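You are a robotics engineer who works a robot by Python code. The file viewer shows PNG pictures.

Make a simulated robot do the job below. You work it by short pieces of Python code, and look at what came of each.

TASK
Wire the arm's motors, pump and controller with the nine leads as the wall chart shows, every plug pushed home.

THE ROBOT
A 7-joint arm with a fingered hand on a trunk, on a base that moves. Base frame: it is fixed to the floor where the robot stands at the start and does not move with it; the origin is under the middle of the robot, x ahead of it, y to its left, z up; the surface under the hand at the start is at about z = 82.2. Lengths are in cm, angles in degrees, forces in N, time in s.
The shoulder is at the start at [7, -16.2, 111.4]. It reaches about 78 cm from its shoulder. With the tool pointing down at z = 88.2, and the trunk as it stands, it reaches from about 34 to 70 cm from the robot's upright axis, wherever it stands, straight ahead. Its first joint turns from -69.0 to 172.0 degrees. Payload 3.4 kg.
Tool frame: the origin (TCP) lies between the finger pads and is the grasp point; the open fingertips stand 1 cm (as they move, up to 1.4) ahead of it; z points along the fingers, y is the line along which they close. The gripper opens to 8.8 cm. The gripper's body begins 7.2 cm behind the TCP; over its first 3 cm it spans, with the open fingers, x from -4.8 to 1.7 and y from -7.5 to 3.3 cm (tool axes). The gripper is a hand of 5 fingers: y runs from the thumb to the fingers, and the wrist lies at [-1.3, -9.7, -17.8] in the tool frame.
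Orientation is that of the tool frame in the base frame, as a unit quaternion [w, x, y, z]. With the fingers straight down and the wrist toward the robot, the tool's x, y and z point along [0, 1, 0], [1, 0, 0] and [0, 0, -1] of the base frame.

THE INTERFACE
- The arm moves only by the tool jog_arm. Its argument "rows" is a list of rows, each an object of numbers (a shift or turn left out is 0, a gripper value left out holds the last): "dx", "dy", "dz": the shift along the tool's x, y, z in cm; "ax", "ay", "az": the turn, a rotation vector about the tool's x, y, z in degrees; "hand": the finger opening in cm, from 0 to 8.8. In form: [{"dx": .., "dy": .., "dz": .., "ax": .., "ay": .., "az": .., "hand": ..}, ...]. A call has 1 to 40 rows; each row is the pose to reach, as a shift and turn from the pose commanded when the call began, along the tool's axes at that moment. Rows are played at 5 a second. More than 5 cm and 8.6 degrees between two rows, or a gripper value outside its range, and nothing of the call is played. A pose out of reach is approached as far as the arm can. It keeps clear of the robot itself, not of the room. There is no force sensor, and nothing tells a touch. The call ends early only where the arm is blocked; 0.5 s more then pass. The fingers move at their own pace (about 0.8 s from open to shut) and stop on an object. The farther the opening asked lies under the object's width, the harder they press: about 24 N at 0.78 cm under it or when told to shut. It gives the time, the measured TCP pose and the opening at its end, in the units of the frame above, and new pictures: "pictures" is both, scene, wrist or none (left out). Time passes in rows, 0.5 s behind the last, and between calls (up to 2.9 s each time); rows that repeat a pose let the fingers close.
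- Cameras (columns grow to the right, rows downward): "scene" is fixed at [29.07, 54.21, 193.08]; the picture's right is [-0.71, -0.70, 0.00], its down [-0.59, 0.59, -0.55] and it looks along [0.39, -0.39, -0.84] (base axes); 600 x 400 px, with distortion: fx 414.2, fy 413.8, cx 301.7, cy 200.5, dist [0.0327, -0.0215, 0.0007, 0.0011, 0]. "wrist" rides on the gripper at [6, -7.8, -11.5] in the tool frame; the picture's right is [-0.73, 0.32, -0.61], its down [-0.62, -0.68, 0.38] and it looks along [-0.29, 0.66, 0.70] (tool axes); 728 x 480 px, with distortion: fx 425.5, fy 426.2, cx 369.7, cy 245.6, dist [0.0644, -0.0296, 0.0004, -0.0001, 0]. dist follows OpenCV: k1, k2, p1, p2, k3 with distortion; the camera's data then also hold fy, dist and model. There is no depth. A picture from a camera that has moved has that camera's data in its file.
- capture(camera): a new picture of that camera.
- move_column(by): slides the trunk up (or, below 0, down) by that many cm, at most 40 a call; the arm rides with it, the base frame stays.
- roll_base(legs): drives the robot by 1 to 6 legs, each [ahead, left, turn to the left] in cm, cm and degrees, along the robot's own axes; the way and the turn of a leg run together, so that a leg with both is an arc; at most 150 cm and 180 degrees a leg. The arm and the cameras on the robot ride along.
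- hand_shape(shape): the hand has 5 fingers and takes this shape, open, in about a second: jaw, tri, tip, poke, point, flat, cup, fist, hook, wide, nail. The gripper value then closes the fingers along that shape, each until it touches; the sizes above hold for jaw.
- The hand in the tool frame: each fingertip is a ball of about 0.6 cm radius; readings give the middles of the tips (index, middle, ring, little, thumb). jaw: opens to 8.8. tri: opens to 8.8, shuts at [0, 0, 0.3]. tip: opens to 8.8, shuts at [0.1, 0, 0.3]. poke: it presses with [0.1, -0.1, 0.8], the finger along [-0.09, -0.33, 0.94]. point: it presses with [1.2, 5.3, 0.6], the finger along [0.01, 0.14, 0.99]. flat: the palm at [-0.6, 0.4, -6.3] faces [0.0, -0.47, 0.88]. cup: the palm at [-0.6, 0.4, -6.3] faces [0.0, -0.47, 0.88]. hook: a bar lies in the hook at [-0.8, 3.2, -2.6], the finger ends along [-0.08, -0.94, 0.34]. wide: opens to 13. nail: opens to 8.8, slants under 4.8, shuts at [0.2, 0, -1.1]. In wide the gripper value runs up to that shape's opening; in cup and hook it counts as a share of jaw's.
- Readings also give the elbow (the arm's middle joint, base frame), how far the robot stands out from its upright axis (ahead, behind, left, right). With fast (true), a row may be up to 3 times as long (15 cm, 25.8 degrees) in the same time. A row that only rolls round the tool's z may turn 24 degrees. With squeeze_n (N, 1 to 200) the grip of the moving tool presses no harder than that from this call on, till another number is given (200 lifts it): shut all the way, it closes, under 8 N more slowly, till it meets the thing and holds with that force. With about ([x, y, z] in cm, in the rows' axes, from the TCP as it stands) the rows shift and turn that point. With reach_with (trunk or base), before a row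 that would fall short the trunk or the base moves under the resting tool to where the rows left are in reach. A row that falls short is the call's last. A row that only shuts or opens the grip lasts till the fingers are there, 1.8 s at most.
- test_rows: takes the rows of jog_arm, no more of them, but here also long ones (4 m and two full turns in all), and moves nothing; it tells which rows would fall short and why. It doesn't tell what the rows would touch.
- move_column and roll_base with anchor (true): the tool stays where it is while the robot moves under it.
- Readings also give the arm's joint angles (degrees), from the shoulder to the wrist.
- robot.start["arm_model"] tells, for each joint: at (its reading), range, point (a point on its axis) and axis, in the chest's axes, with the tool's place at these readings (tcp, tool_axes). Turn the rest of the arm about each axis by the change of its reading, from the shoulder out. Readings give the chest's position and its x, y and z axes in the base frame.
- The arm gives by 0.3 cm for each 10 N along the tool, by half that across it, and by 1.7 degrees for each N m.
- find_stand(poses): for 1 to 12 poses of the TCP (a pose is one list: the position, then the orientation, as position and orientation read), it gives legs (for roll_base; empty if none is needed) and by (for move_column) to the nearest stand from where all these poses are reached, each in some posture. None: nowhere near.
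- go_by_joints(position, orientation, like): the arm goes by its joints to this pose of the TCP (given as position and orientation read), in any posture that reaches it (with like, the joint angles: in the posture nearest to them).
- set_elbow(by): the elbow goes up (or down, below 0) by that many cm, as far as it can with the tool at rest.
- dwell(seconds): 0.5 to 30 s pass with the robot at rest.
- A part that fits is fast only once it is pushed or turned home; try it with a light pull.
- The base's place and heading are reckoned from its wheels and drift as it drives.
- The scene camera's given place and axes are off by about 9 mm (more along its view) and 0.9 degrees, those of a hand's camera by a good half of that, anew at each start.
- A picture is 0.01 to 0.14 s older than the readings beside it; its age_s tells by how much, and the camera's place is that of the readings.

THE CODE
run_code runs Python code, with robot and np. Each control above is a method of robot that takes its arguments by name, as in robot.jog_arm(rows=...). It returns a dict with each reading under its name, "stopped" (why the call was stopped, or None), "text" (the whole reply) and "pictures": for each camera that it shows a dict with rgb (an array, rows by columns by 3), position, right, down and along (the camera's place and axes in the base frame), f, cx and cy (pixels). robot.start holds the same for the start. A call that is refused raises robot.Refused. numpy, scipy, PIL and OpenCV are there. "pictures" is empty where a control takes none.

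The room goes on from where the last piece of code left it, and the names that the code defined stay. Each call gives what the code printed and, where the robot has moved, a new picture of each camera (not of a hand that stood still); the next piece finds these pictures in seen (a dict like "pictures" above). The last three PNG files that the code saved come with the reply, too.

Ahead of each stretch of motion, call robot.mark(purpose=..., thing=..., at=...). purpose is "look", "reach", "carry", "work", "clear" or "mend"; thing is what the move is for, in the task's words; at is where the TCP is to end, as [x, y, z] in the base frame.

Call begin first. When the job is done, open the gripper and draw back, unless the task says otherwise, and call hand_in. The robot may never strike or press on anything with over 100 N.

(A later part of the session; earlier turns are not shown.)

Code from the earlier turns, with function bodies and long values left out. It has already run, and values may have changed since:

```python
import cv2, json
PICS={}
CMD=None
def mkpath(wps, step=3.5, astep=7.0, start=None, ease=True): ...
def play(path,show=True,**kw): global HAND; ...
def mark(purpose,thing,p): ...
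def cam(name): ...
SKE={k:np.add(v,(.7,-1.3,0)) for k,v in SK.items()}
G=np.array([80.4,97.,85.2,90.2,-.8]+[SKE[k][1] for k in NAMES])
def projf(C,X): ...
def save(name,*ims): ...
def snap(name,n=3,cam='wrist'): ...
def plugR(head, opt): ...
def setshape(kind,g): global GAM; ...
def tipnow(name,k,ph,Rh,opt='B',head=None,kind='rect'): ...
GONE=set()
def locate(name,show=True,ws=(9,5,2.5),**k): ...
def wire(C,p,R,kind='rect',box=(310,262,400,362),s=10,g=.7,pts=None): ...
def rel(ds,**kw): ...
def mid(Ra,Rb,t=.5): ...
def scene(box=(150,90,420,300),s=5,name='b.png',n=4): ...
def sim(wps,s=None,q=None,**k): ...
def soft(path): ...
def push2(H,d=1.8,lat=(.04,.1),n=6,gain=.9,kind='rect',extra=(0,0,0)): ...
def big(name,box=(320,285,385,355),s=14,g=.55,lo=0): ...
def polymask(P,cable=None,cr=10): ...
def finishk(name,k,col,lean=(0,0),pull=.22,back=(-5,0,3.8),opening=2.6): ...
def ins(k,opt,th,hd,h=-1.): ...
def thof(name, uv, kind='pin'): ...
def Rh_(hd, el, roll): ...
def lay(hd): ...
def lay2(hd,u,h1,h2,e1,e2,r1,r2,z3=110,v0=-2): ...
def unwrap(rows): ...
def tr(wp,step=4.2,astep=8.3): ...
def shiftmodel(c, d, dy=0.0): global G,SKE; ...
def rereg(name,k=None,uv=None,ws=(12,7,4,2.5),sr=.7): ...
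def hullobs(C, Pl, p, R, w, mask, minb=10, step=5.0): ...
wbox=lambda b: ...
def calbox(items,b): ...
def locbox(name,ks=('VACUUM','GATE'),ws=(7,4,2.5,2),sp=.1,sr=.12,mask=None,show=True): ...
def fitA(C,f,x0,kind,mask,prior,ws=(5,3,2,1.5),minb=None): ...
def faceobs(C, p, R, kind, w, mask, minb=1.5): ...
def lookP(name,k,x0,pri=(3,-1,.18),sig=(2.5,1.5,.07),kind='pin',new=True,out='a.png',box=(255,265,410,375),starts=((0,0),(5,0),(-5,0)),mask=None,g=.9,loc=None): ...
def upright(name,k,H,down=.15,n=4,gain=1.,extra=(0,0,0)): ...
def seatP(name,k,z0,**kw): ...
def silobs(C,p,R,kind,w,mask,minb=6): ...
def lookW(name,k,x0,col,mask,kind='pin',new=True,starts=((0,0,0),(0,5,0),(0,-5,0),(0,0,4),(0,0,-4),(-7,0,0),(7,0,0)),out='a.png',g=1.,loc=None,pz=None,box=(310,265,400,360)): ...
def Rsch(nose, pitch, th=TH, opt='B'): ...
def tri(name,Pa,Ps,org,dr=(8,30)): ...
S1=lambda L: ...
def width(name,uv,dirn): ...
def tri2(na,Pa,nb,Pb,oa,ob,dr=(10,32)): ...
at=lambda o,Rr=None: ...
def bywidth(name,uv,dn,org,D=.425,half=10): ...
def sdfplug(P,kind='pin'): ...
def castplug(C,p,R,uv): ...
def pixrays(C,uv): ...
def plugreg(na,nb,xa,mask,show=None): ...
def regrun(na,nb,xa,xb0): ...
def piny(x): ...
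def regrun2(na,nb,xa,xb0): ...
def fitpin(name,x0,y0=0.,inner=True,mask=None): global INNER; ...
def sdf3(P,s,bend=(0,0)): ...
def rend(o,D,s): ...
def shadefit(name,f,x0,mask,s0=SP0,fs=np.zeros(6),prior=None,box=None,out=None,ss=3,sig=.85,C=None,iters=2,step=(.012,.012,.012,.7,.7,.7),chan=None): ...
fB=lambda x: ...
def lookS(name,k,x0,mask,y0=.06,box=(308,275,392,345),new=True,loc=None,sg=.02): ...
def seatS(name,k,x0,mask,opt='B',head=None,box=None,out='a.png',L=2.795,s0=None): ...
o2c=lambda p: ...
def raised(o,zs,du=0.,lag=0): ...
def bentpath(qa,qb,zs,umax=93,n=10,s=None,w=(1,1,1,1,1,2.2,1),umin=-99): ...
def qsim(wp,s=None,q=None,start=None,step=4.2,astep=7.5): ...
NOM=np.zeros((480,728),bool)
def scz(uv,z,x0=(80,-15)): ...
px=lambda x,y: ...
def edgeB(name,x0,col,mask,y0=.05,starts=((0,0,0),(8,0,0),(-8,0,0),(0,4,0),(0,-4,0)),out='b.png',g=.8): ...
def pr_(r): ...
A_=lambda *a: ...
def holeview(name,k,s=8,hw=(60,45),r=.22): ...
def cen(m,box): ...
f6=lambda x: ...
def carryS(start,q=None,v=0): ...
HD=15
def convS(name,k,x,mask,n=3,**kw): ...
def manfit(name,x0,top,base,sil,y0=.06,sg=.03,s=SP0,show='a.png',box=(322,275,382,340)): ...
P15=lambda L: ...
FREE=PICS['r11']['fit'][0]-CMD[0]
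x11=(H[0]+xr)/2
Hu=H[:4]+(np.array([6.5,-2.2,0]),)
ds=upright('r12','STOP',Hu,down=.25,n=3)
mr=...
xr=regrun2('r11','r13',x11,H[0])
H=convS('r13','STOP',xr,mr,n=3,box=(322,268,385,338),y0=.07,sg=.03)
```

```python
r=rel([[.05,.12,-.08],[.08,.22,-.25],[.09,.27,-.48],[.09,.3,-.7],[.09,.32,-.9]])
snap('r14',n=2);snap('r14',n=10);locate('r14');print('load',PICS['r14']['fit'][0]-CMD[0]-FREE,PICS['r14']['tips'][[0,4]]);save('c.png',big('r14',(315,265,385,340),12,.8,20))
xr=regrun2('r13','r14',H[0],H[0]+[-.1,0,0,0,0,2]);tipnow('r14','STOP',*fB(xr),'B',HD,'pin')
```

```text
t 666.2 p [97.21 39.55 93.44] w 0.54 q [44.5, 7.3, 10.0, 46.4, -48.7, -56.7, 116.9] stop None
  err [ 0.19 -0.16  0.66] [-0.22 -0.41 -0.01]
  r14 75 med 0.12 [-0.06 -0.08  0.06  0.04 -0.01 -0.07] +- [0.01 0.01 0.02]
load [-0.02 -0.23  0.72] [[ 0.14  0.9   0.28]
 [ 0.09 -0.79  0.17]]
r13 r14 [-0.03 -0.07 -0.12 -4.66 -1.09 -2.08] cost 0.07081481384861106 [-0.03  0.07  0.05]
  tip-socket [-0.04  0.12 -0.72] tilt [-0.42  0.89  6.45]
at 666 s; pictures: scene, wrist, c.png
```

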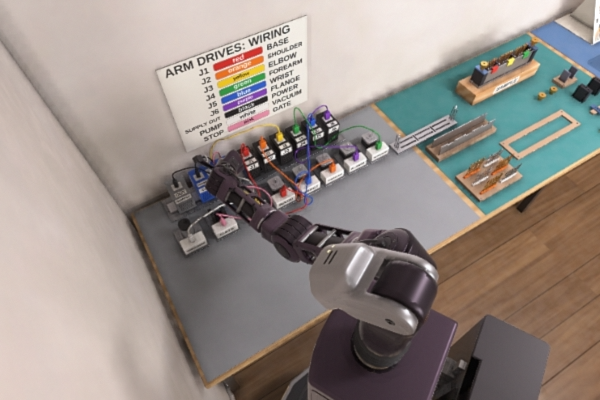

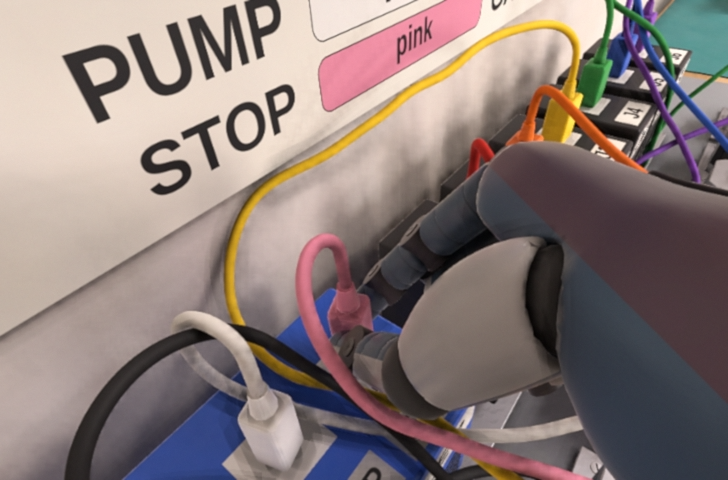

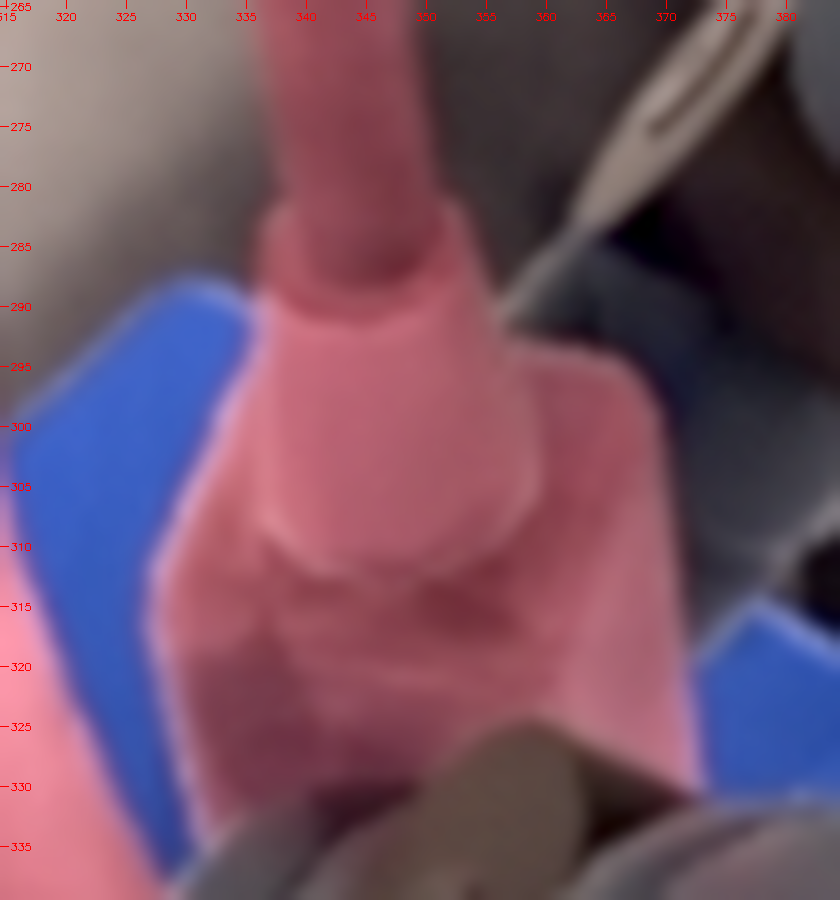

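```python
mr=polymask([(295,250),(322,250),(313,280),(315,305),(322,324),(328,338),(334,333),(341,329),(349,329),(355,324),(360,324),(366,328),(373,330),(396,331),(420,331),(420,400),(295,400)]);mk=mr
H=convS('r14','STOP',xr,mr,n=3,box=(318,268,385,340),y0=.07,sg=.03)
z=seatS('r14','STOP',[0,0,H[3][2],0,0,H[4][2]],mr,box=(318,268,385,340),out='b.png')
```

```text
r14 [-0.01 -0.06 -0.13 -3.59 -2.08 -2.73] 0.312 pinch [-0.05  0.05  0.06] load [-0.02 -0.23  0.72]
  tip-socket [-0.08  0.13 -0.74] tilt [-0.06  2.    5.36]
r14 [-0.   -0.06 -0.13 -3.56 -2.   -2.68] 0.309 pinch [-0.05  0.05  0.06] load [-0.02 -0.23  0.72]
  tip-socket [-0.07  0.12 -0.74] tilt [-0.08  1.91  5.34]
r14 STOP axis,depth,tilt [ 0.    0.01 -0.73 -0.56  0.55  3.86] 0.575
at 666 s; pictures: a.png, b.png
```

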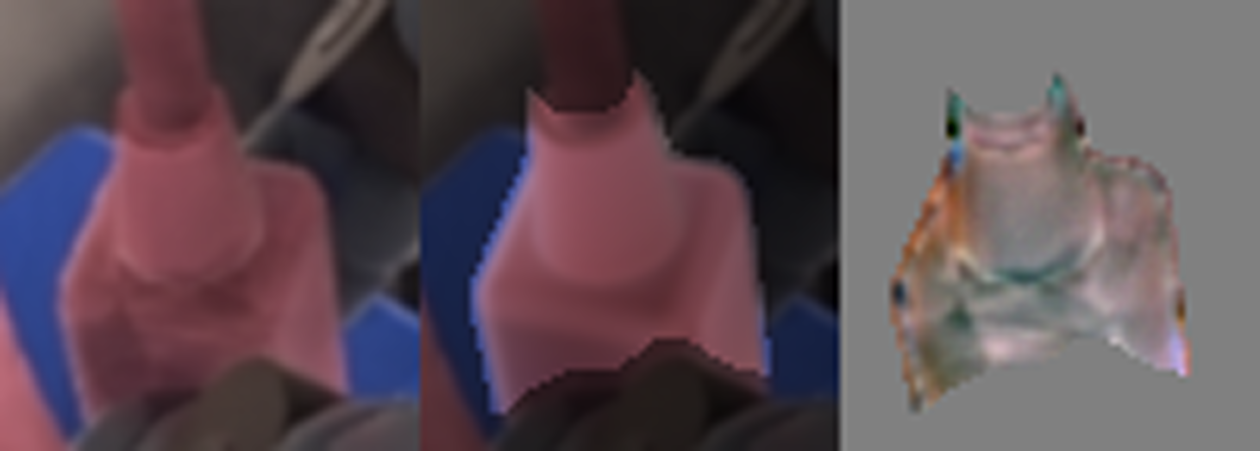

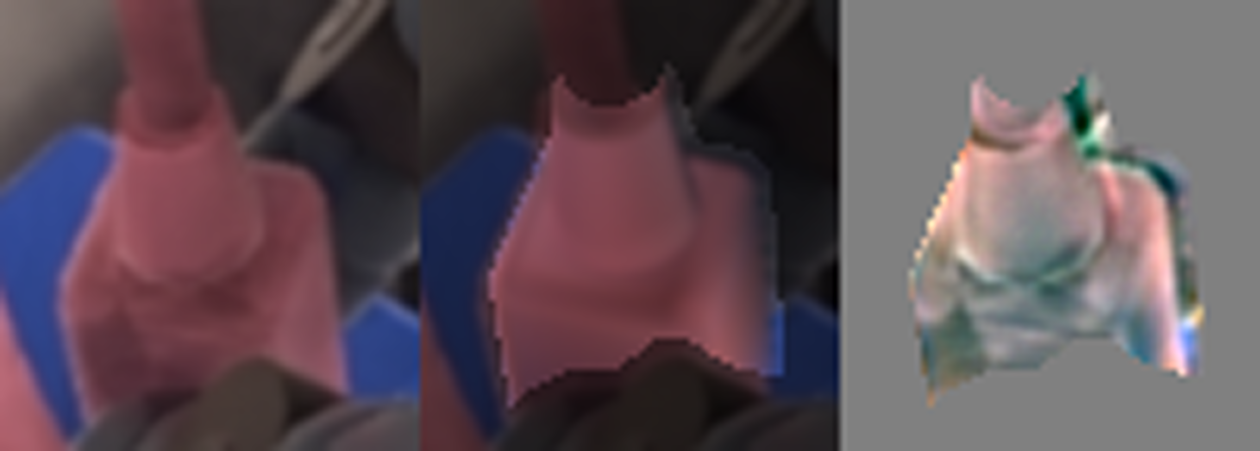

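```python
H0=H[:4]+(np.zeros(3),)
r=push2(H0,.98,lat=(-.07,.03),n=5,kind='pin')
snap('r15',n=2);snap('r15',n=10);locate('r15');print('load',PICS['r15']['fit'][0]-CMD[0]-FREE,PICS['r15']['tips'][[0,4]]);save('c.png',big('r15',(315,265,385,340),12,.8,20))
xr=regrun2('r14','r15',H[0],H[0]+[-.05,0,0,0,0,0]);tipnow('r15','STOP',*fB(xr),'B',HD,'pin');H=convS('r15','STOP',xr,mr,n=2,box=(318,265,385,340),y0=.06,sg=.03)
```

```text
t 667.4 p [97.1  39.42 92.77] w 0.56 q [44.5, 7.5, 9.8, 44.7, -49.3, -55.4, 118.6] stop None
  err [ 0.14 -0.32  0.97] [-0.07 -0.79 -0.11]
  r15 79 med 0.14 [-0.04 -0.05  0.08  0.05 -0.03  0.07] +- [0.01 0.01 0.02]
load [-0.07 -0.33  1.06] [[ 0.14  0.9   0.28]
 [ 0.18 -0.84  0.17]]
r14 r15 [-0.09 -0.05 -0.18 -2.03 -0.35 -3.14] cost 0.035579684183371145 [0.03 0.05 0.11]
  tip-socket [-0.05  0.12 -1.29] tilt [0.93 0.09 3.89]
r15 [-0.08 -0.04 -0.19 -2.67 -0.19 -2.84] 0.308 pinch [0.02 0.03 0.11] load [-0.07 -0.33  1.06]
  tip-socket [-0.04  0.09 -1.3 ] tilt [ 0.68 -0.13  4.53]
at 667 s; pictures: scene, wrist, c.png, a.png
```

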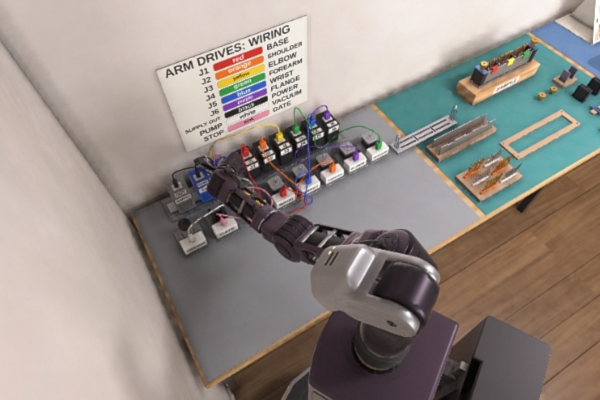

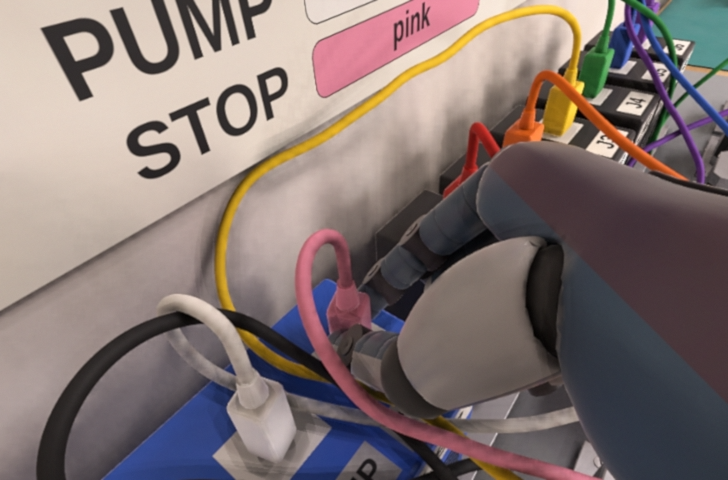

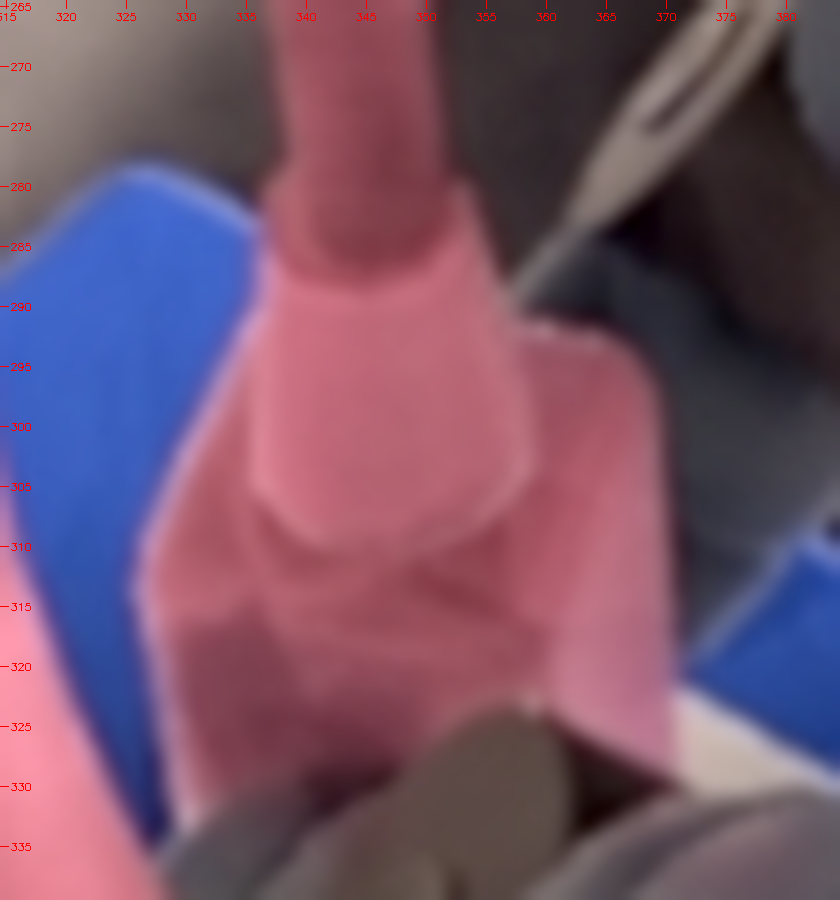

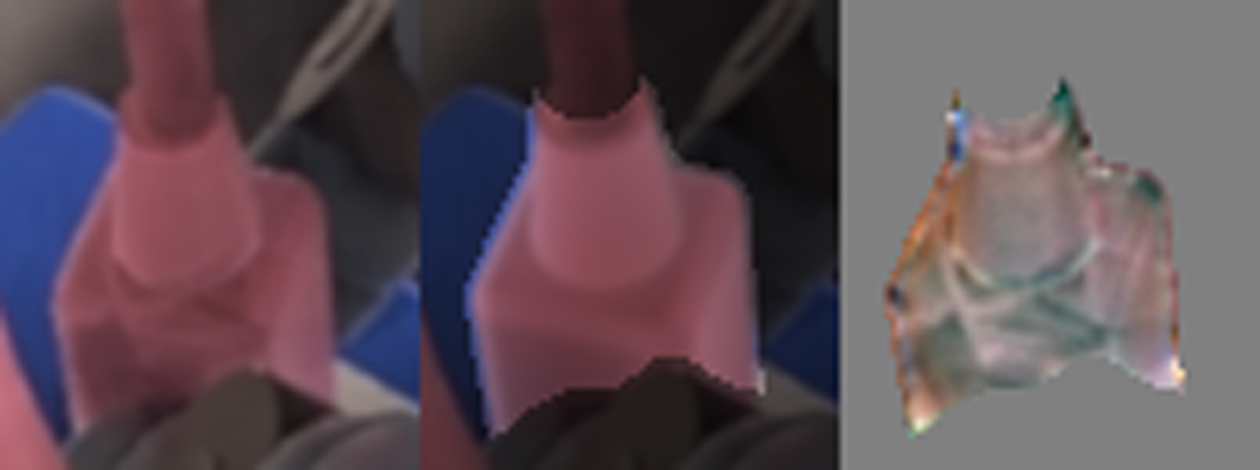

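```python
for z0 in(-1.42,): z=seatS('r15','STOP',[0,0,z0,0,0,4.5],mr,box=(318,265,385,340),out='b.png');z=seatS('r15','STOP',z,mr,box=(318,265,385,340),out='b.png')
mw=polymask([(290,380),(330,380),(330,430),(297,420)])
zz=seatS('r15','PUMP',[0,0,-1.4,0,0,5],mw,head=10,out='a.png')
```

```text
r15 STOP axis,depth,tilt [ 0.01  0.   -1.39  0.23  0.01  4.18] 0.305
r15 STOP axis,depth,tilt [ 0.01  0.   -1.37  0.06 -0.09  3.87] 0.307
r15 PUMP axis,depth,tilt [-0.   -0.01 -1.35  0.41 -0.18  5.07] 0.335
at 667 s; pictures: b.png, a.png
```

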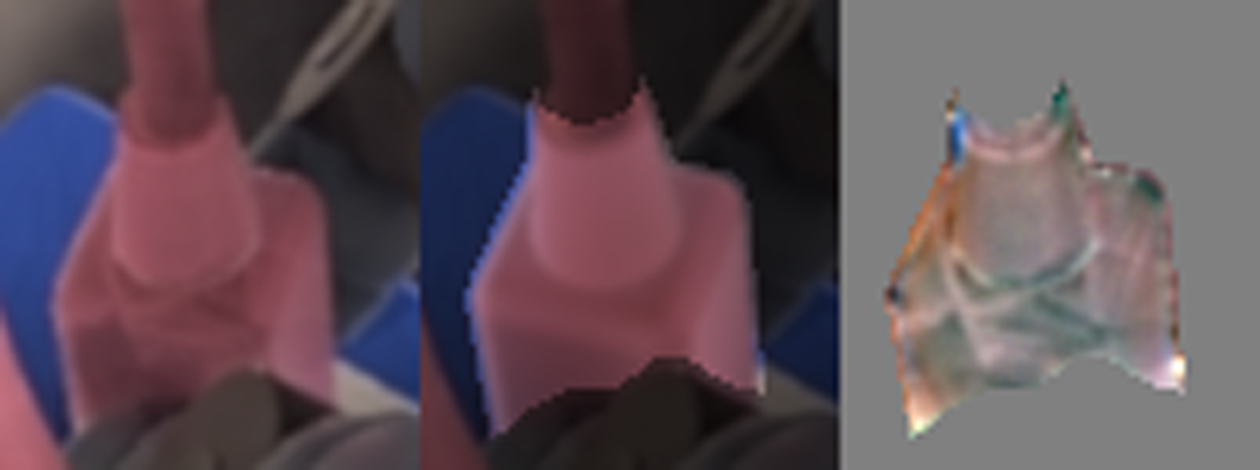

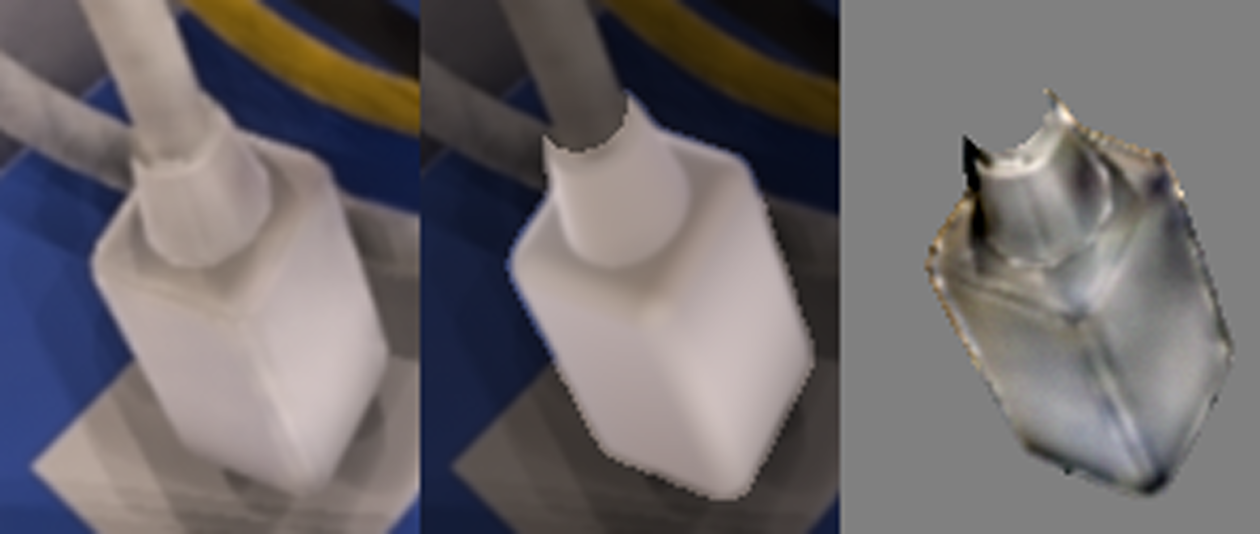

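```python
mark('work','light pull on the pink plug in STOP',CMD[0]+[0,0,1.5])
p2,R2,back=finishk('r15','STOP','pink',pull=.3,back=(-4,0,4.6))
snap('r16',n=2);snap('r16',n=8);locate('r16');print('load',PICS['r16']['fit'][0]-CMD[0]-FREE)
z=seatS('r16','STOP',[0,0,-1.38,0,0,4],np.roll(mr,3,0),box=(318,268,385,345),out='b.png');zz=seatS('r16','PUMP',[0,0,-1.38,0,0,5],mw,head=10,out='a.png')
```

```text
t 668.2 p [97.1  39.42 93.06] w 0.49 q [43.8, 7.3, 10.4, 47.6, -47.9, -57.1, 115.8] stop None
  err [ 0.21  0.01 -0.25] [-0.03  0.24 -0.  ]
  pull raw [ 0.21  0.01 -0.25]
  r16 76 med 0.12 [ 0.02 -0.09  0.07  0.04 -0.03  0.04] +- [0.01 0.01 0.02]
load [ 0.07 -0.09 -0.21]
r16 STOP axis,depth,tilt [ 0.01  0.01 -1.36  0.37 -0.03  4.69] 0.349
r16 PUMP axis,depth,tilt [-0.01 -0.01 -1.29  0.36 -0.38  4.94] 0.36
at 668 s; pictures: scene, wrist, b.png, a.png
```

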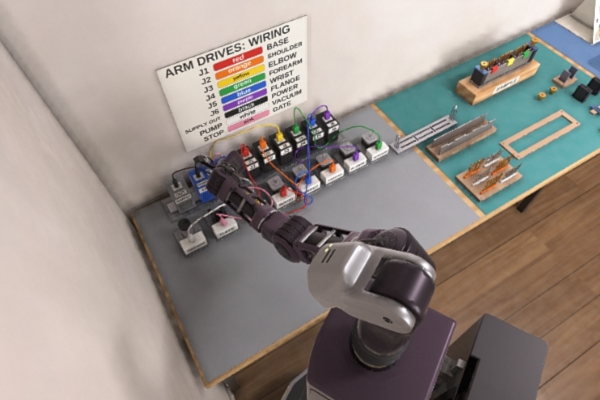

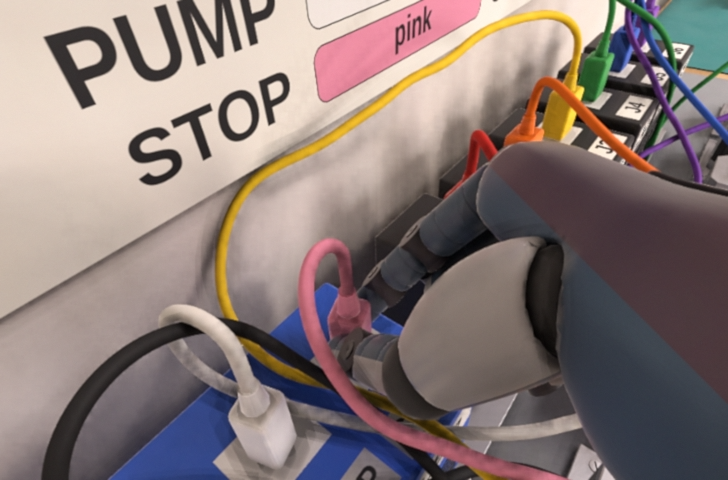

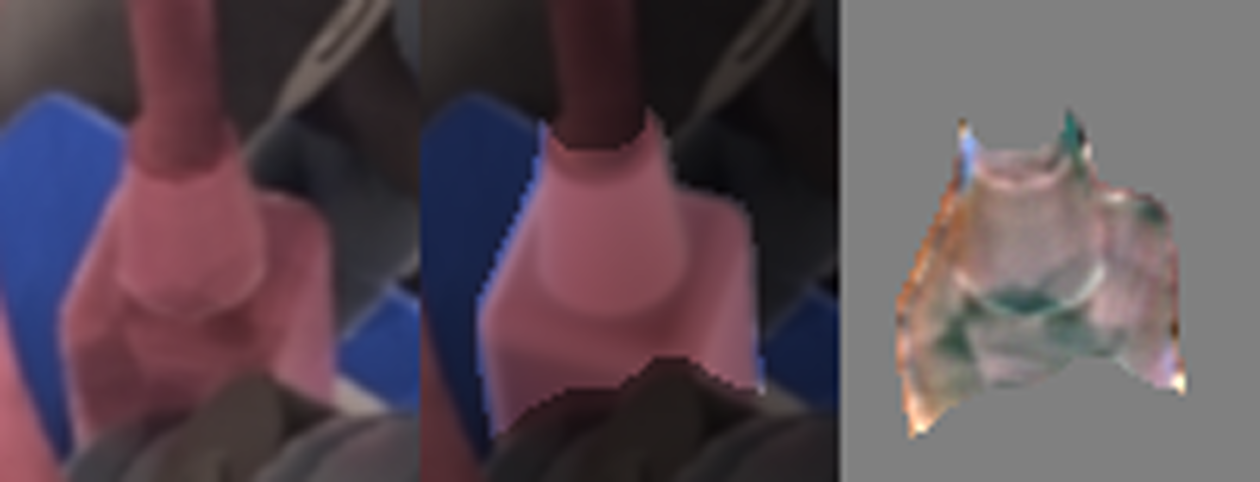

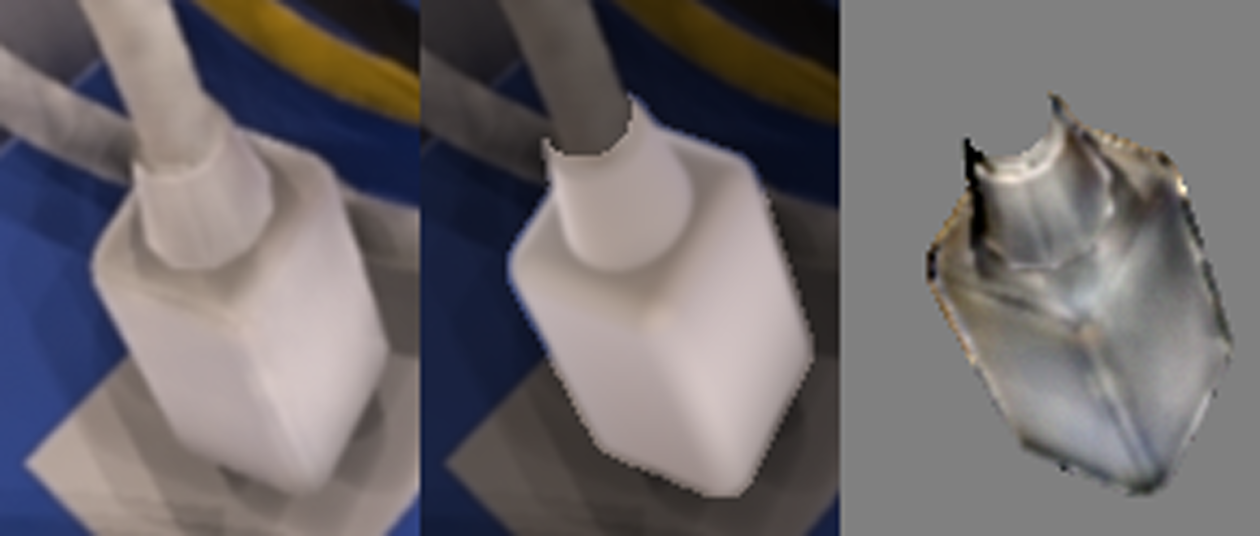

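```python
p,R=CMD;back=-R[:,2]*6.3;mark('clear','pink lead plug in STOP',p+back)
r=play([(p+[0,0,-.15],R,1.3),(p+[0,0,-.15],R,2.2),(p+back*.12+[0,0,-.1],R,2.3),(p+back*.35,R,2.3),(p+back*.65,R,2.3),(p+back,R,2.3)])
GONE.add('STOP')
snap('r17',n=2);snap('r17',n=8);locate('r17');save('a.png',cv2.resize(PICS['r17']['rgb'],None,fx=2,fy=2,interpolation=cv2.INTER_CUBIC))
```

```text
t 670.3 p [92.93 38.29 97.93] w 2.5 q [34.8, 4.5, 12.7, 75.2, -42.6, -69.3, 100.8] stop None
  err [ 0.18 -0.02  0.  ] [-0.01  0.03  0.11]
  r17 66 med 0.11 [-0.03  0.    0.05  0.09 -0.04 -0.01] +- [0.02 0.01 0.03]
at 670 s; pictures: scene, wrist, a.png
```

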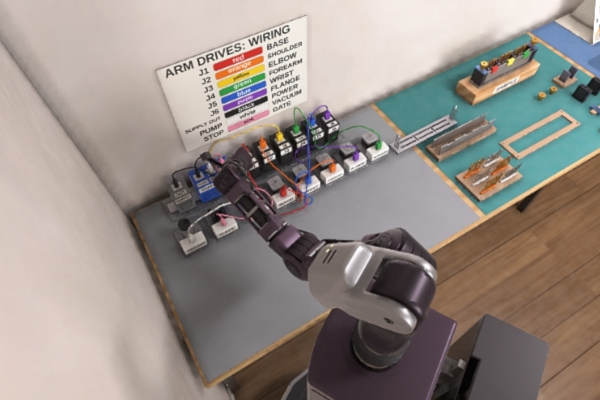

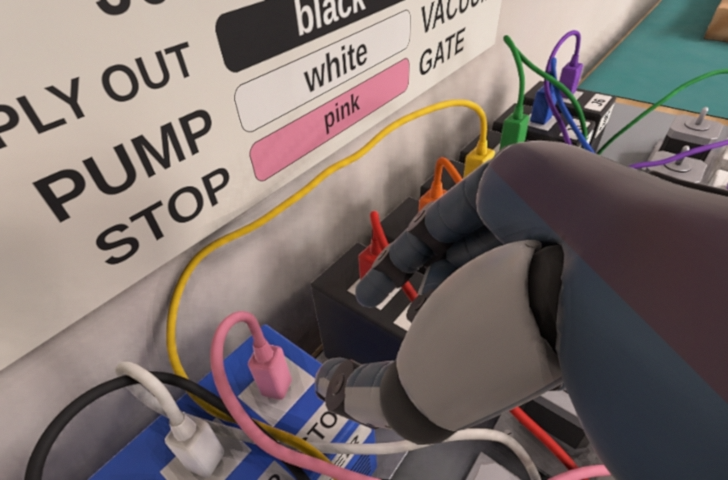

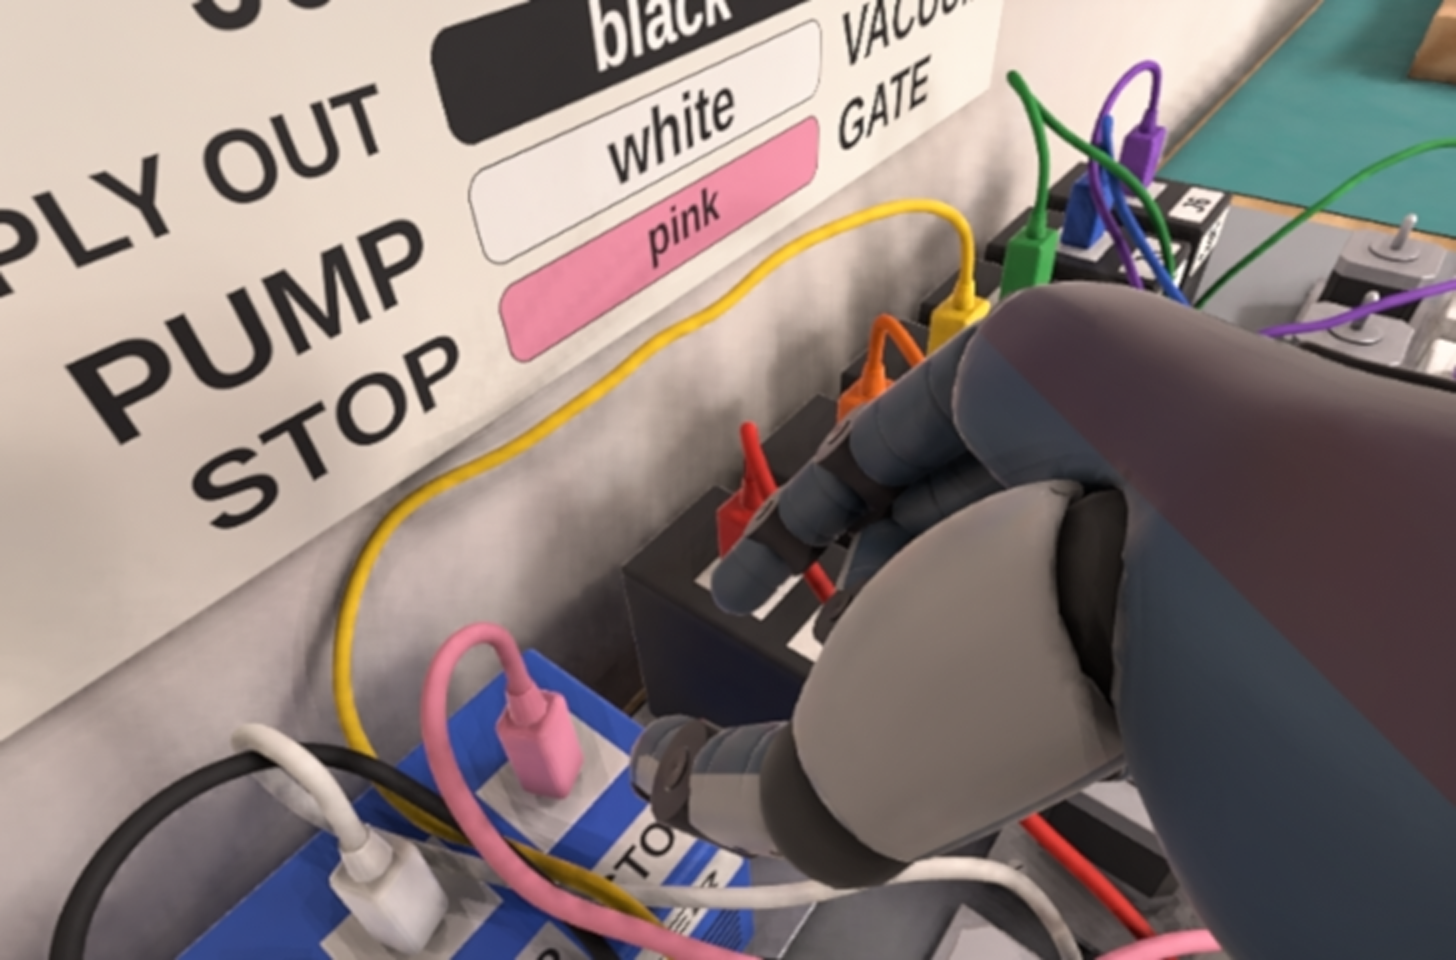

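```python
z=seatS('r17','STOP',[0,0,-1.38,0,0,4],NOM,out='b.png');z=seatS('r17','STOP',z,NOM,out='b.png');zz=seatS('r17','PUMP',[0,0,-1.38,0,0,5],NOM,head=10,out='a.png')
save('c.png',np.hstack([holeview('r17','STOP',7,(50,60)),holeview('r17','PUMP',7,(50,60))[:,:]]) if False else holeview('r17','STOP',8,(60,60)))
```

```text
r17 STOP axis,depth,tilt [ 0.    0.01 -1.34 -0.52  0.43  6.71] 0.273
r17 STOP axis,depth,tilt [ 0.    0.01 -1.35 -0.44  0.57  6.41] 0.273
r17 PUMP axis,depth,tilt [ 0.   -0.01 -1.38  0.68  0.39  5.8 ] 0.331
at 670 s; pictures: b.png, a.png, c.png
```

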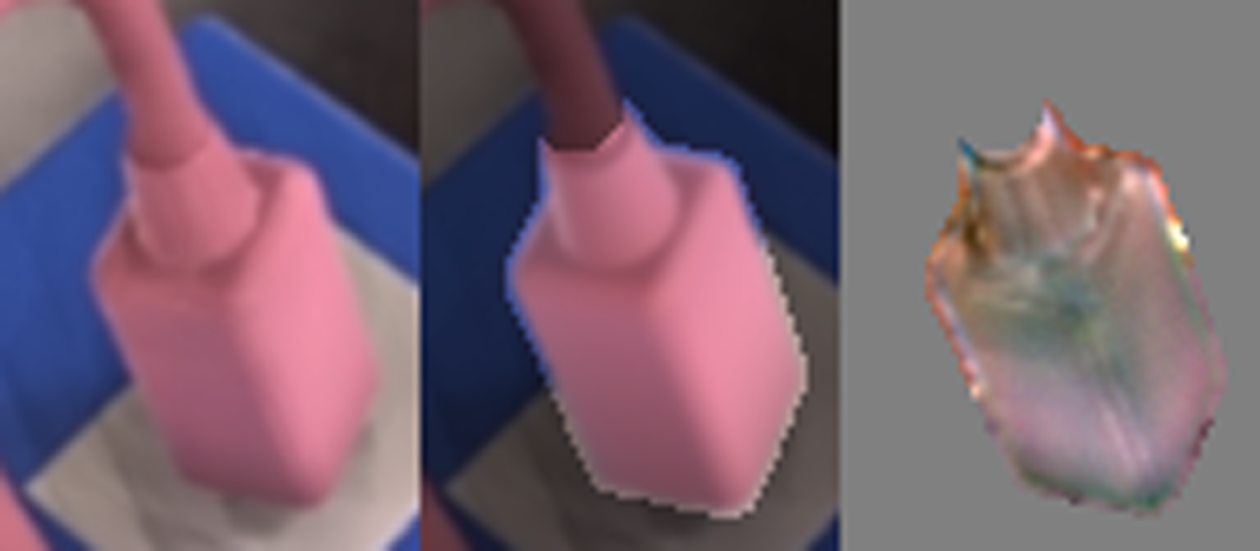

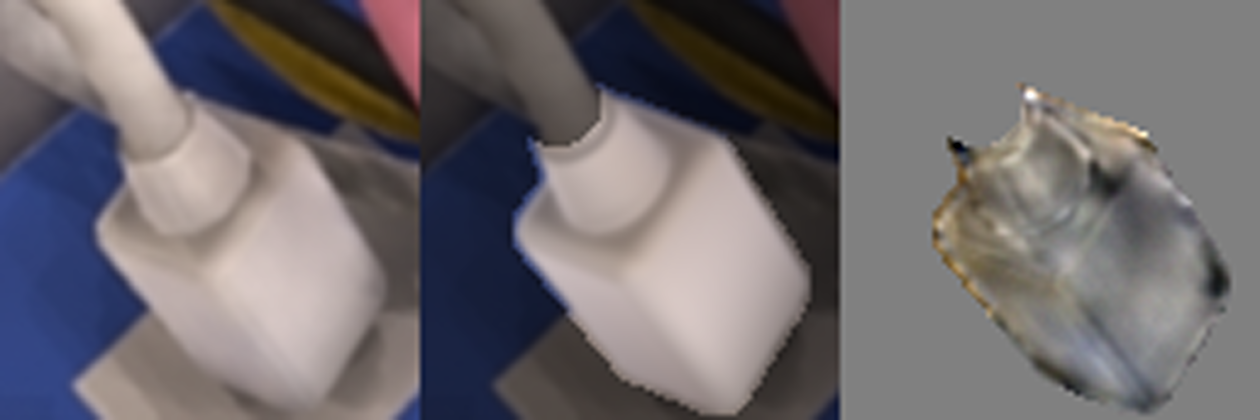

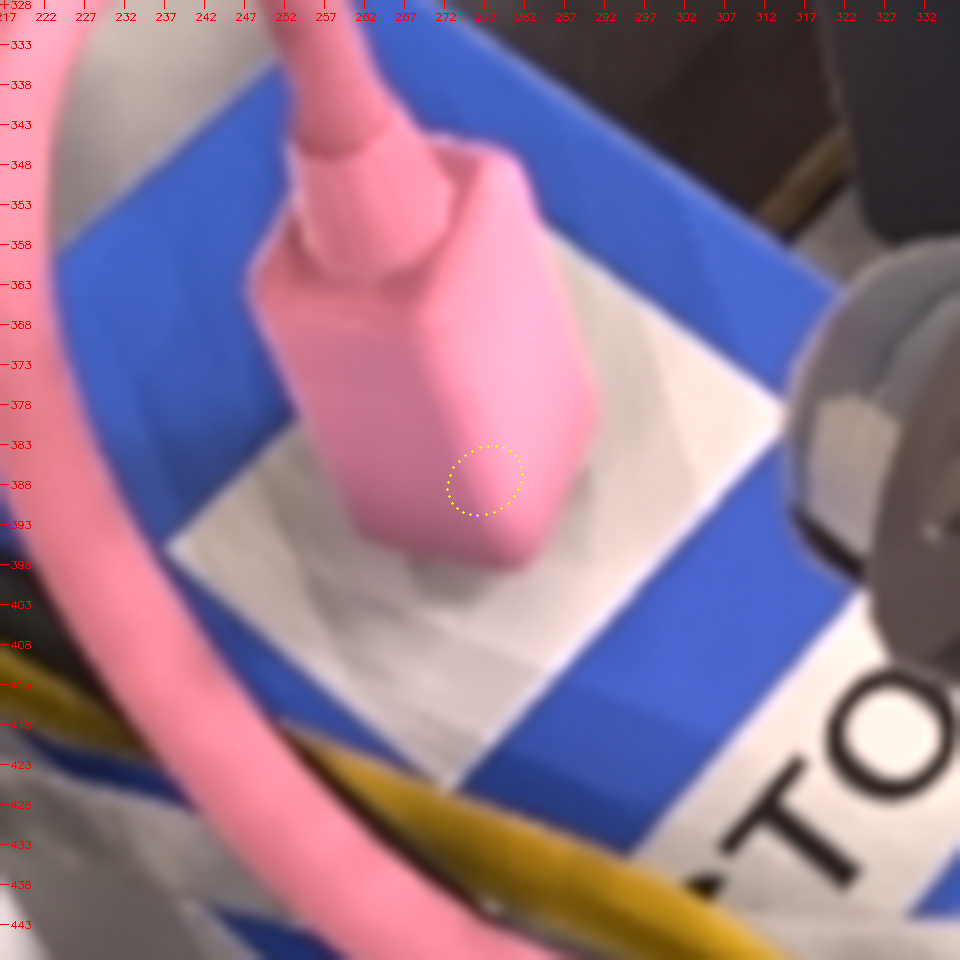

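```python
Rf=Rsch(-162,106,40)
wp=[(A_(87,38.5,102),mid(CMD[1],Rf,.45),3.),(A_(78,41,102),Rf,6.),(A_(69,43,98),Rf,8.)]
oo=sim(wp,step=3.2);t=tr(wp,3.2,7);print(t)
if t[1].startswith('every'):
    mark('clear','the wired leads',wp[-1][0]);r=play(soft(mkpath(wp,3.2,7)))
    snap('z1',n=2);snap('z1',n=16);locate('z1');save('a.png',cv2.resize(PICS['z1']['rgb'],None,fx=2,fy=2,interpolation=cv2.INTER_CUBIC));scene((160,100,400,270),5,'b.png',n=8)
```

```text
sim: 10 rows worst 0.0 0.0 min margin 0.0 max step 8.0 end [ -8.   7. -19. 124. -60. -81. 137.] -6
clear: {}
(10, 'every row is in reach')
t 673.2 p [69.02 43.   98.08] w 7.93 q [-10.8, -2.4, -11.7, 124.1, -63.2, -71.0, 130.3] stop None
  err [ 0.02 -0.    0.08] [-0.01  0.08 -0.14]
  z1 251 med 0.19 [-0.07  0.02  0.   -0.02 -0.04  0.06] +- [0.02 0.03 0.04]
at 673 s; pictures: scene, wrist, a.png, b.png
```

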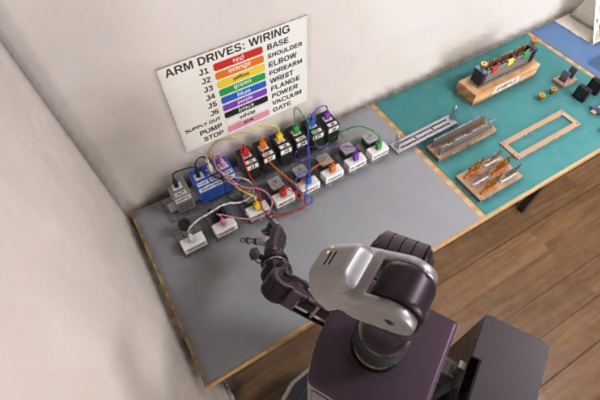

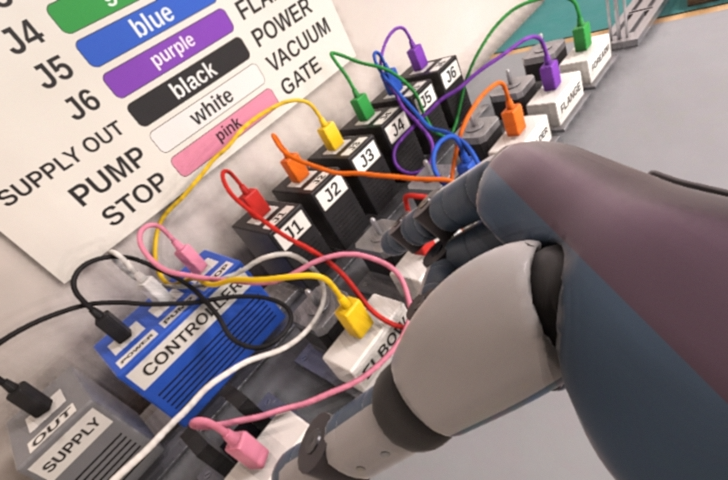

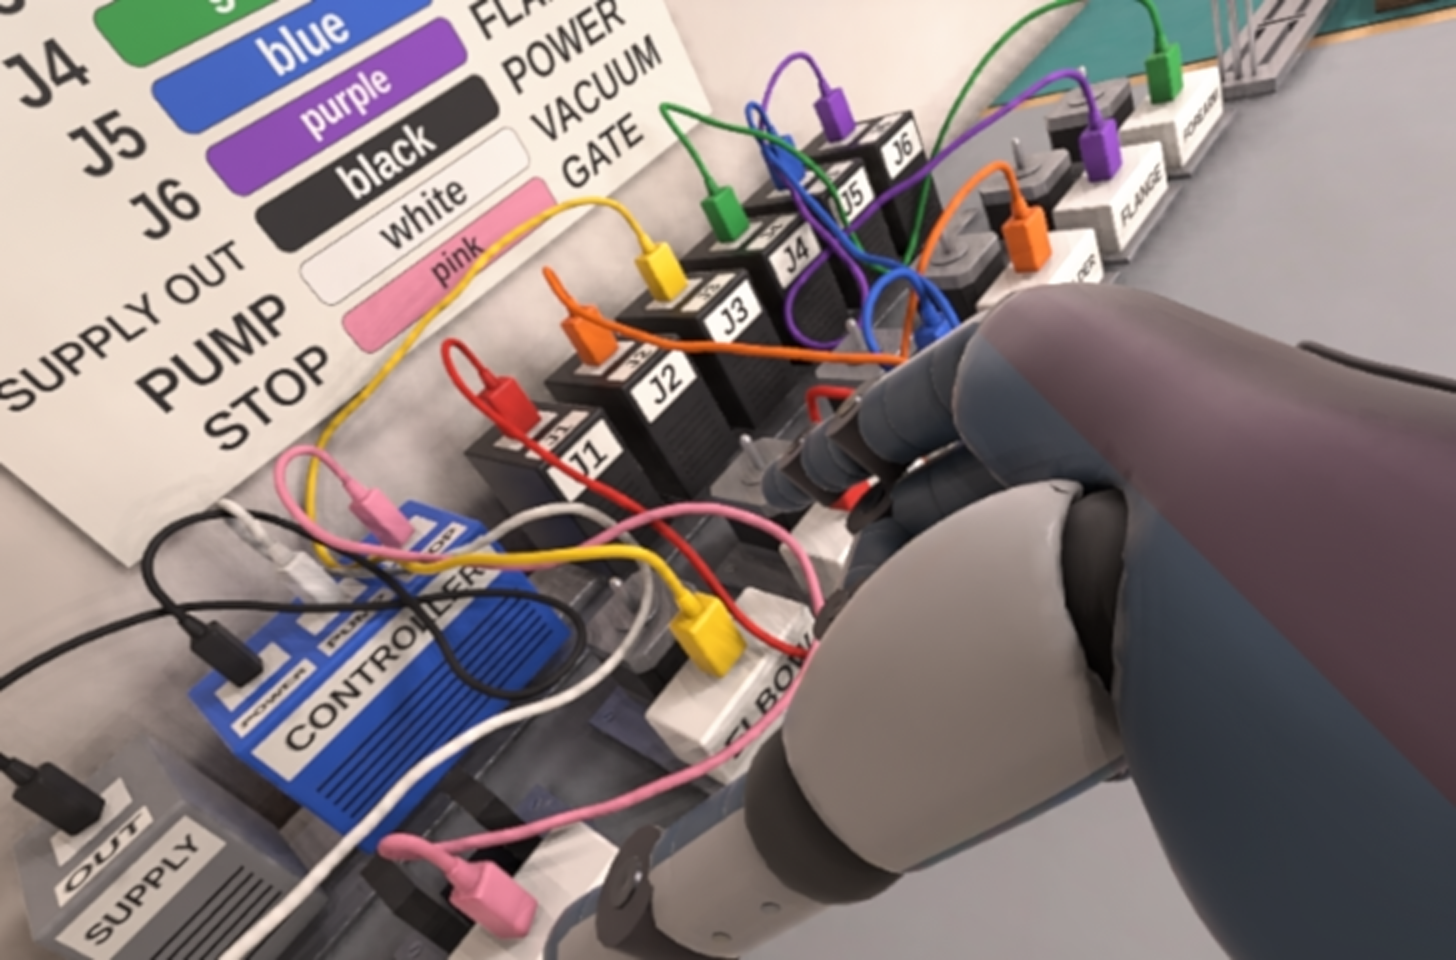

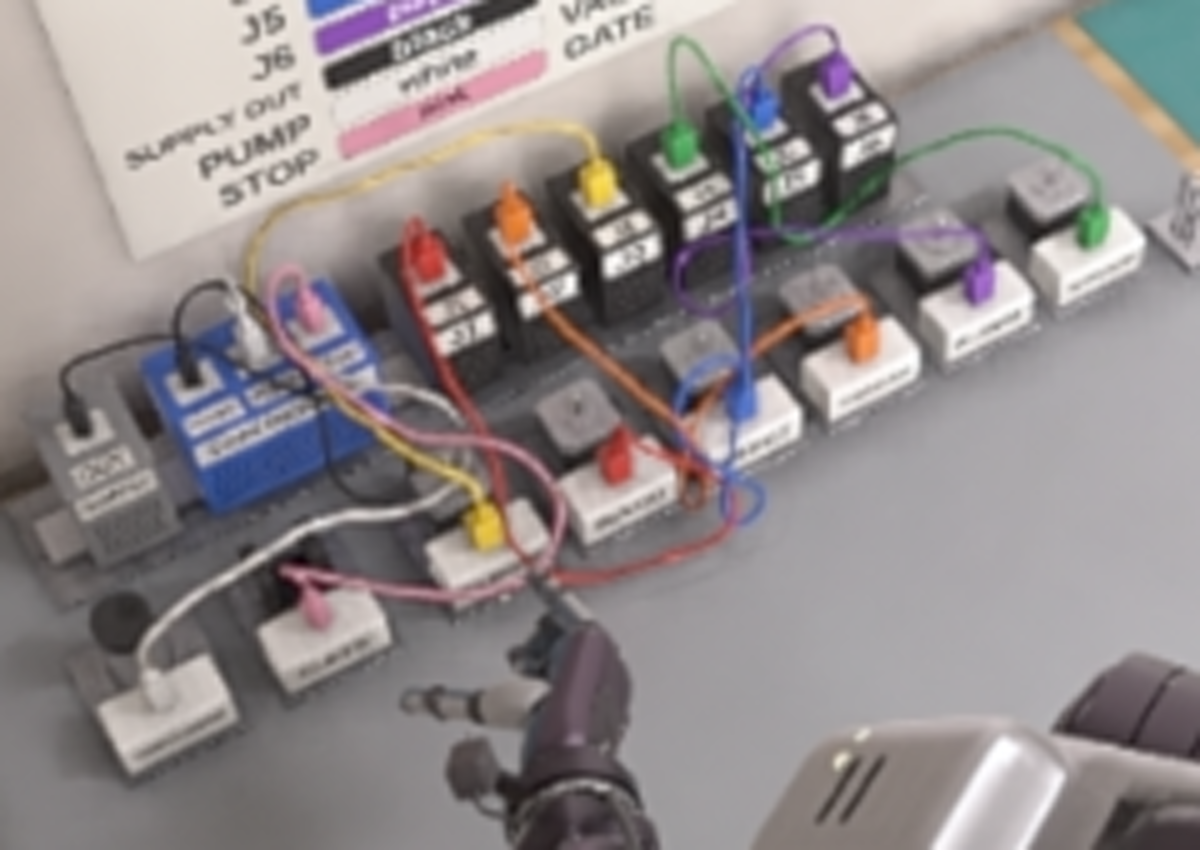

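```python
C=cam('z1')
z=seatS('z1','STOP',[0,0,-1.37,0,0,6],polymask([(0,0),(1,0),(1,1)],[(150,258),(165,270),(185,277),(215,281)],5),head=15,out='b.png');z=seatS('z1','STOP',z,polymask([(0,0),(1,0),(1,1)],[(150,258),(165,270),(185,277),(215,281)],5),head=15,out='b.png')
z=seatS('z1','GATE',[0,0,-1.4,0,0,6],NOM,head=25,out='c.png')
COL=dict(J1='red',J2='orange',J3='yellow',J4='green',J5='blue',J6='purple',ELBOW='yellow',SHOULDER='orange',FLANGE='purple',FOREARM='green')
tiles=[]
for k in list(COL)+['OUT','POWER','PUMP','STOP','GATE']:
    kind='rect' if k in COL else('blk' if k in('OUT','POWER') else 'pin');setshape(kind,0);hd={'PUMP':15.5,'STOP':21,'GATE':31}.get(k,G[4]);Rw_=plugR(hd,'B');pc=SKE[k]+[0,0,1.395]
    c=projf(C,pc)[0].round().astype(int);c=np.clip(c,30,[698,450]);box=(c[0]-30,c[1]-30,c[0]+30,c[1]+30)
    t_=wire(C,pc,Rw_,kind,box=box,s=5,g=.8);cv2.putText(t_,k,(5,20),0,.6,(255,255,255),2);tiles.append(t_)
save('a.png',np.vstack([np.hstack(tiles[i:i+5]) for i in(0,5,10)]))
```

```text
z1 STOP axis,depth,tilt [ 0.   -0.   -1.38 -0.39  0.28  6.63] 0.281
z1 STOP axis,depth,tilt [-0.   -0.   -1.38 -0.4   0.29  6.35] 0.278
z1 GATE axis,depth,tilt [-0.01  0.02 -1.37 -0.89 -0.07  7.24] 0.358
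at 673 s; pictures: b.png, c.png, a.png
```

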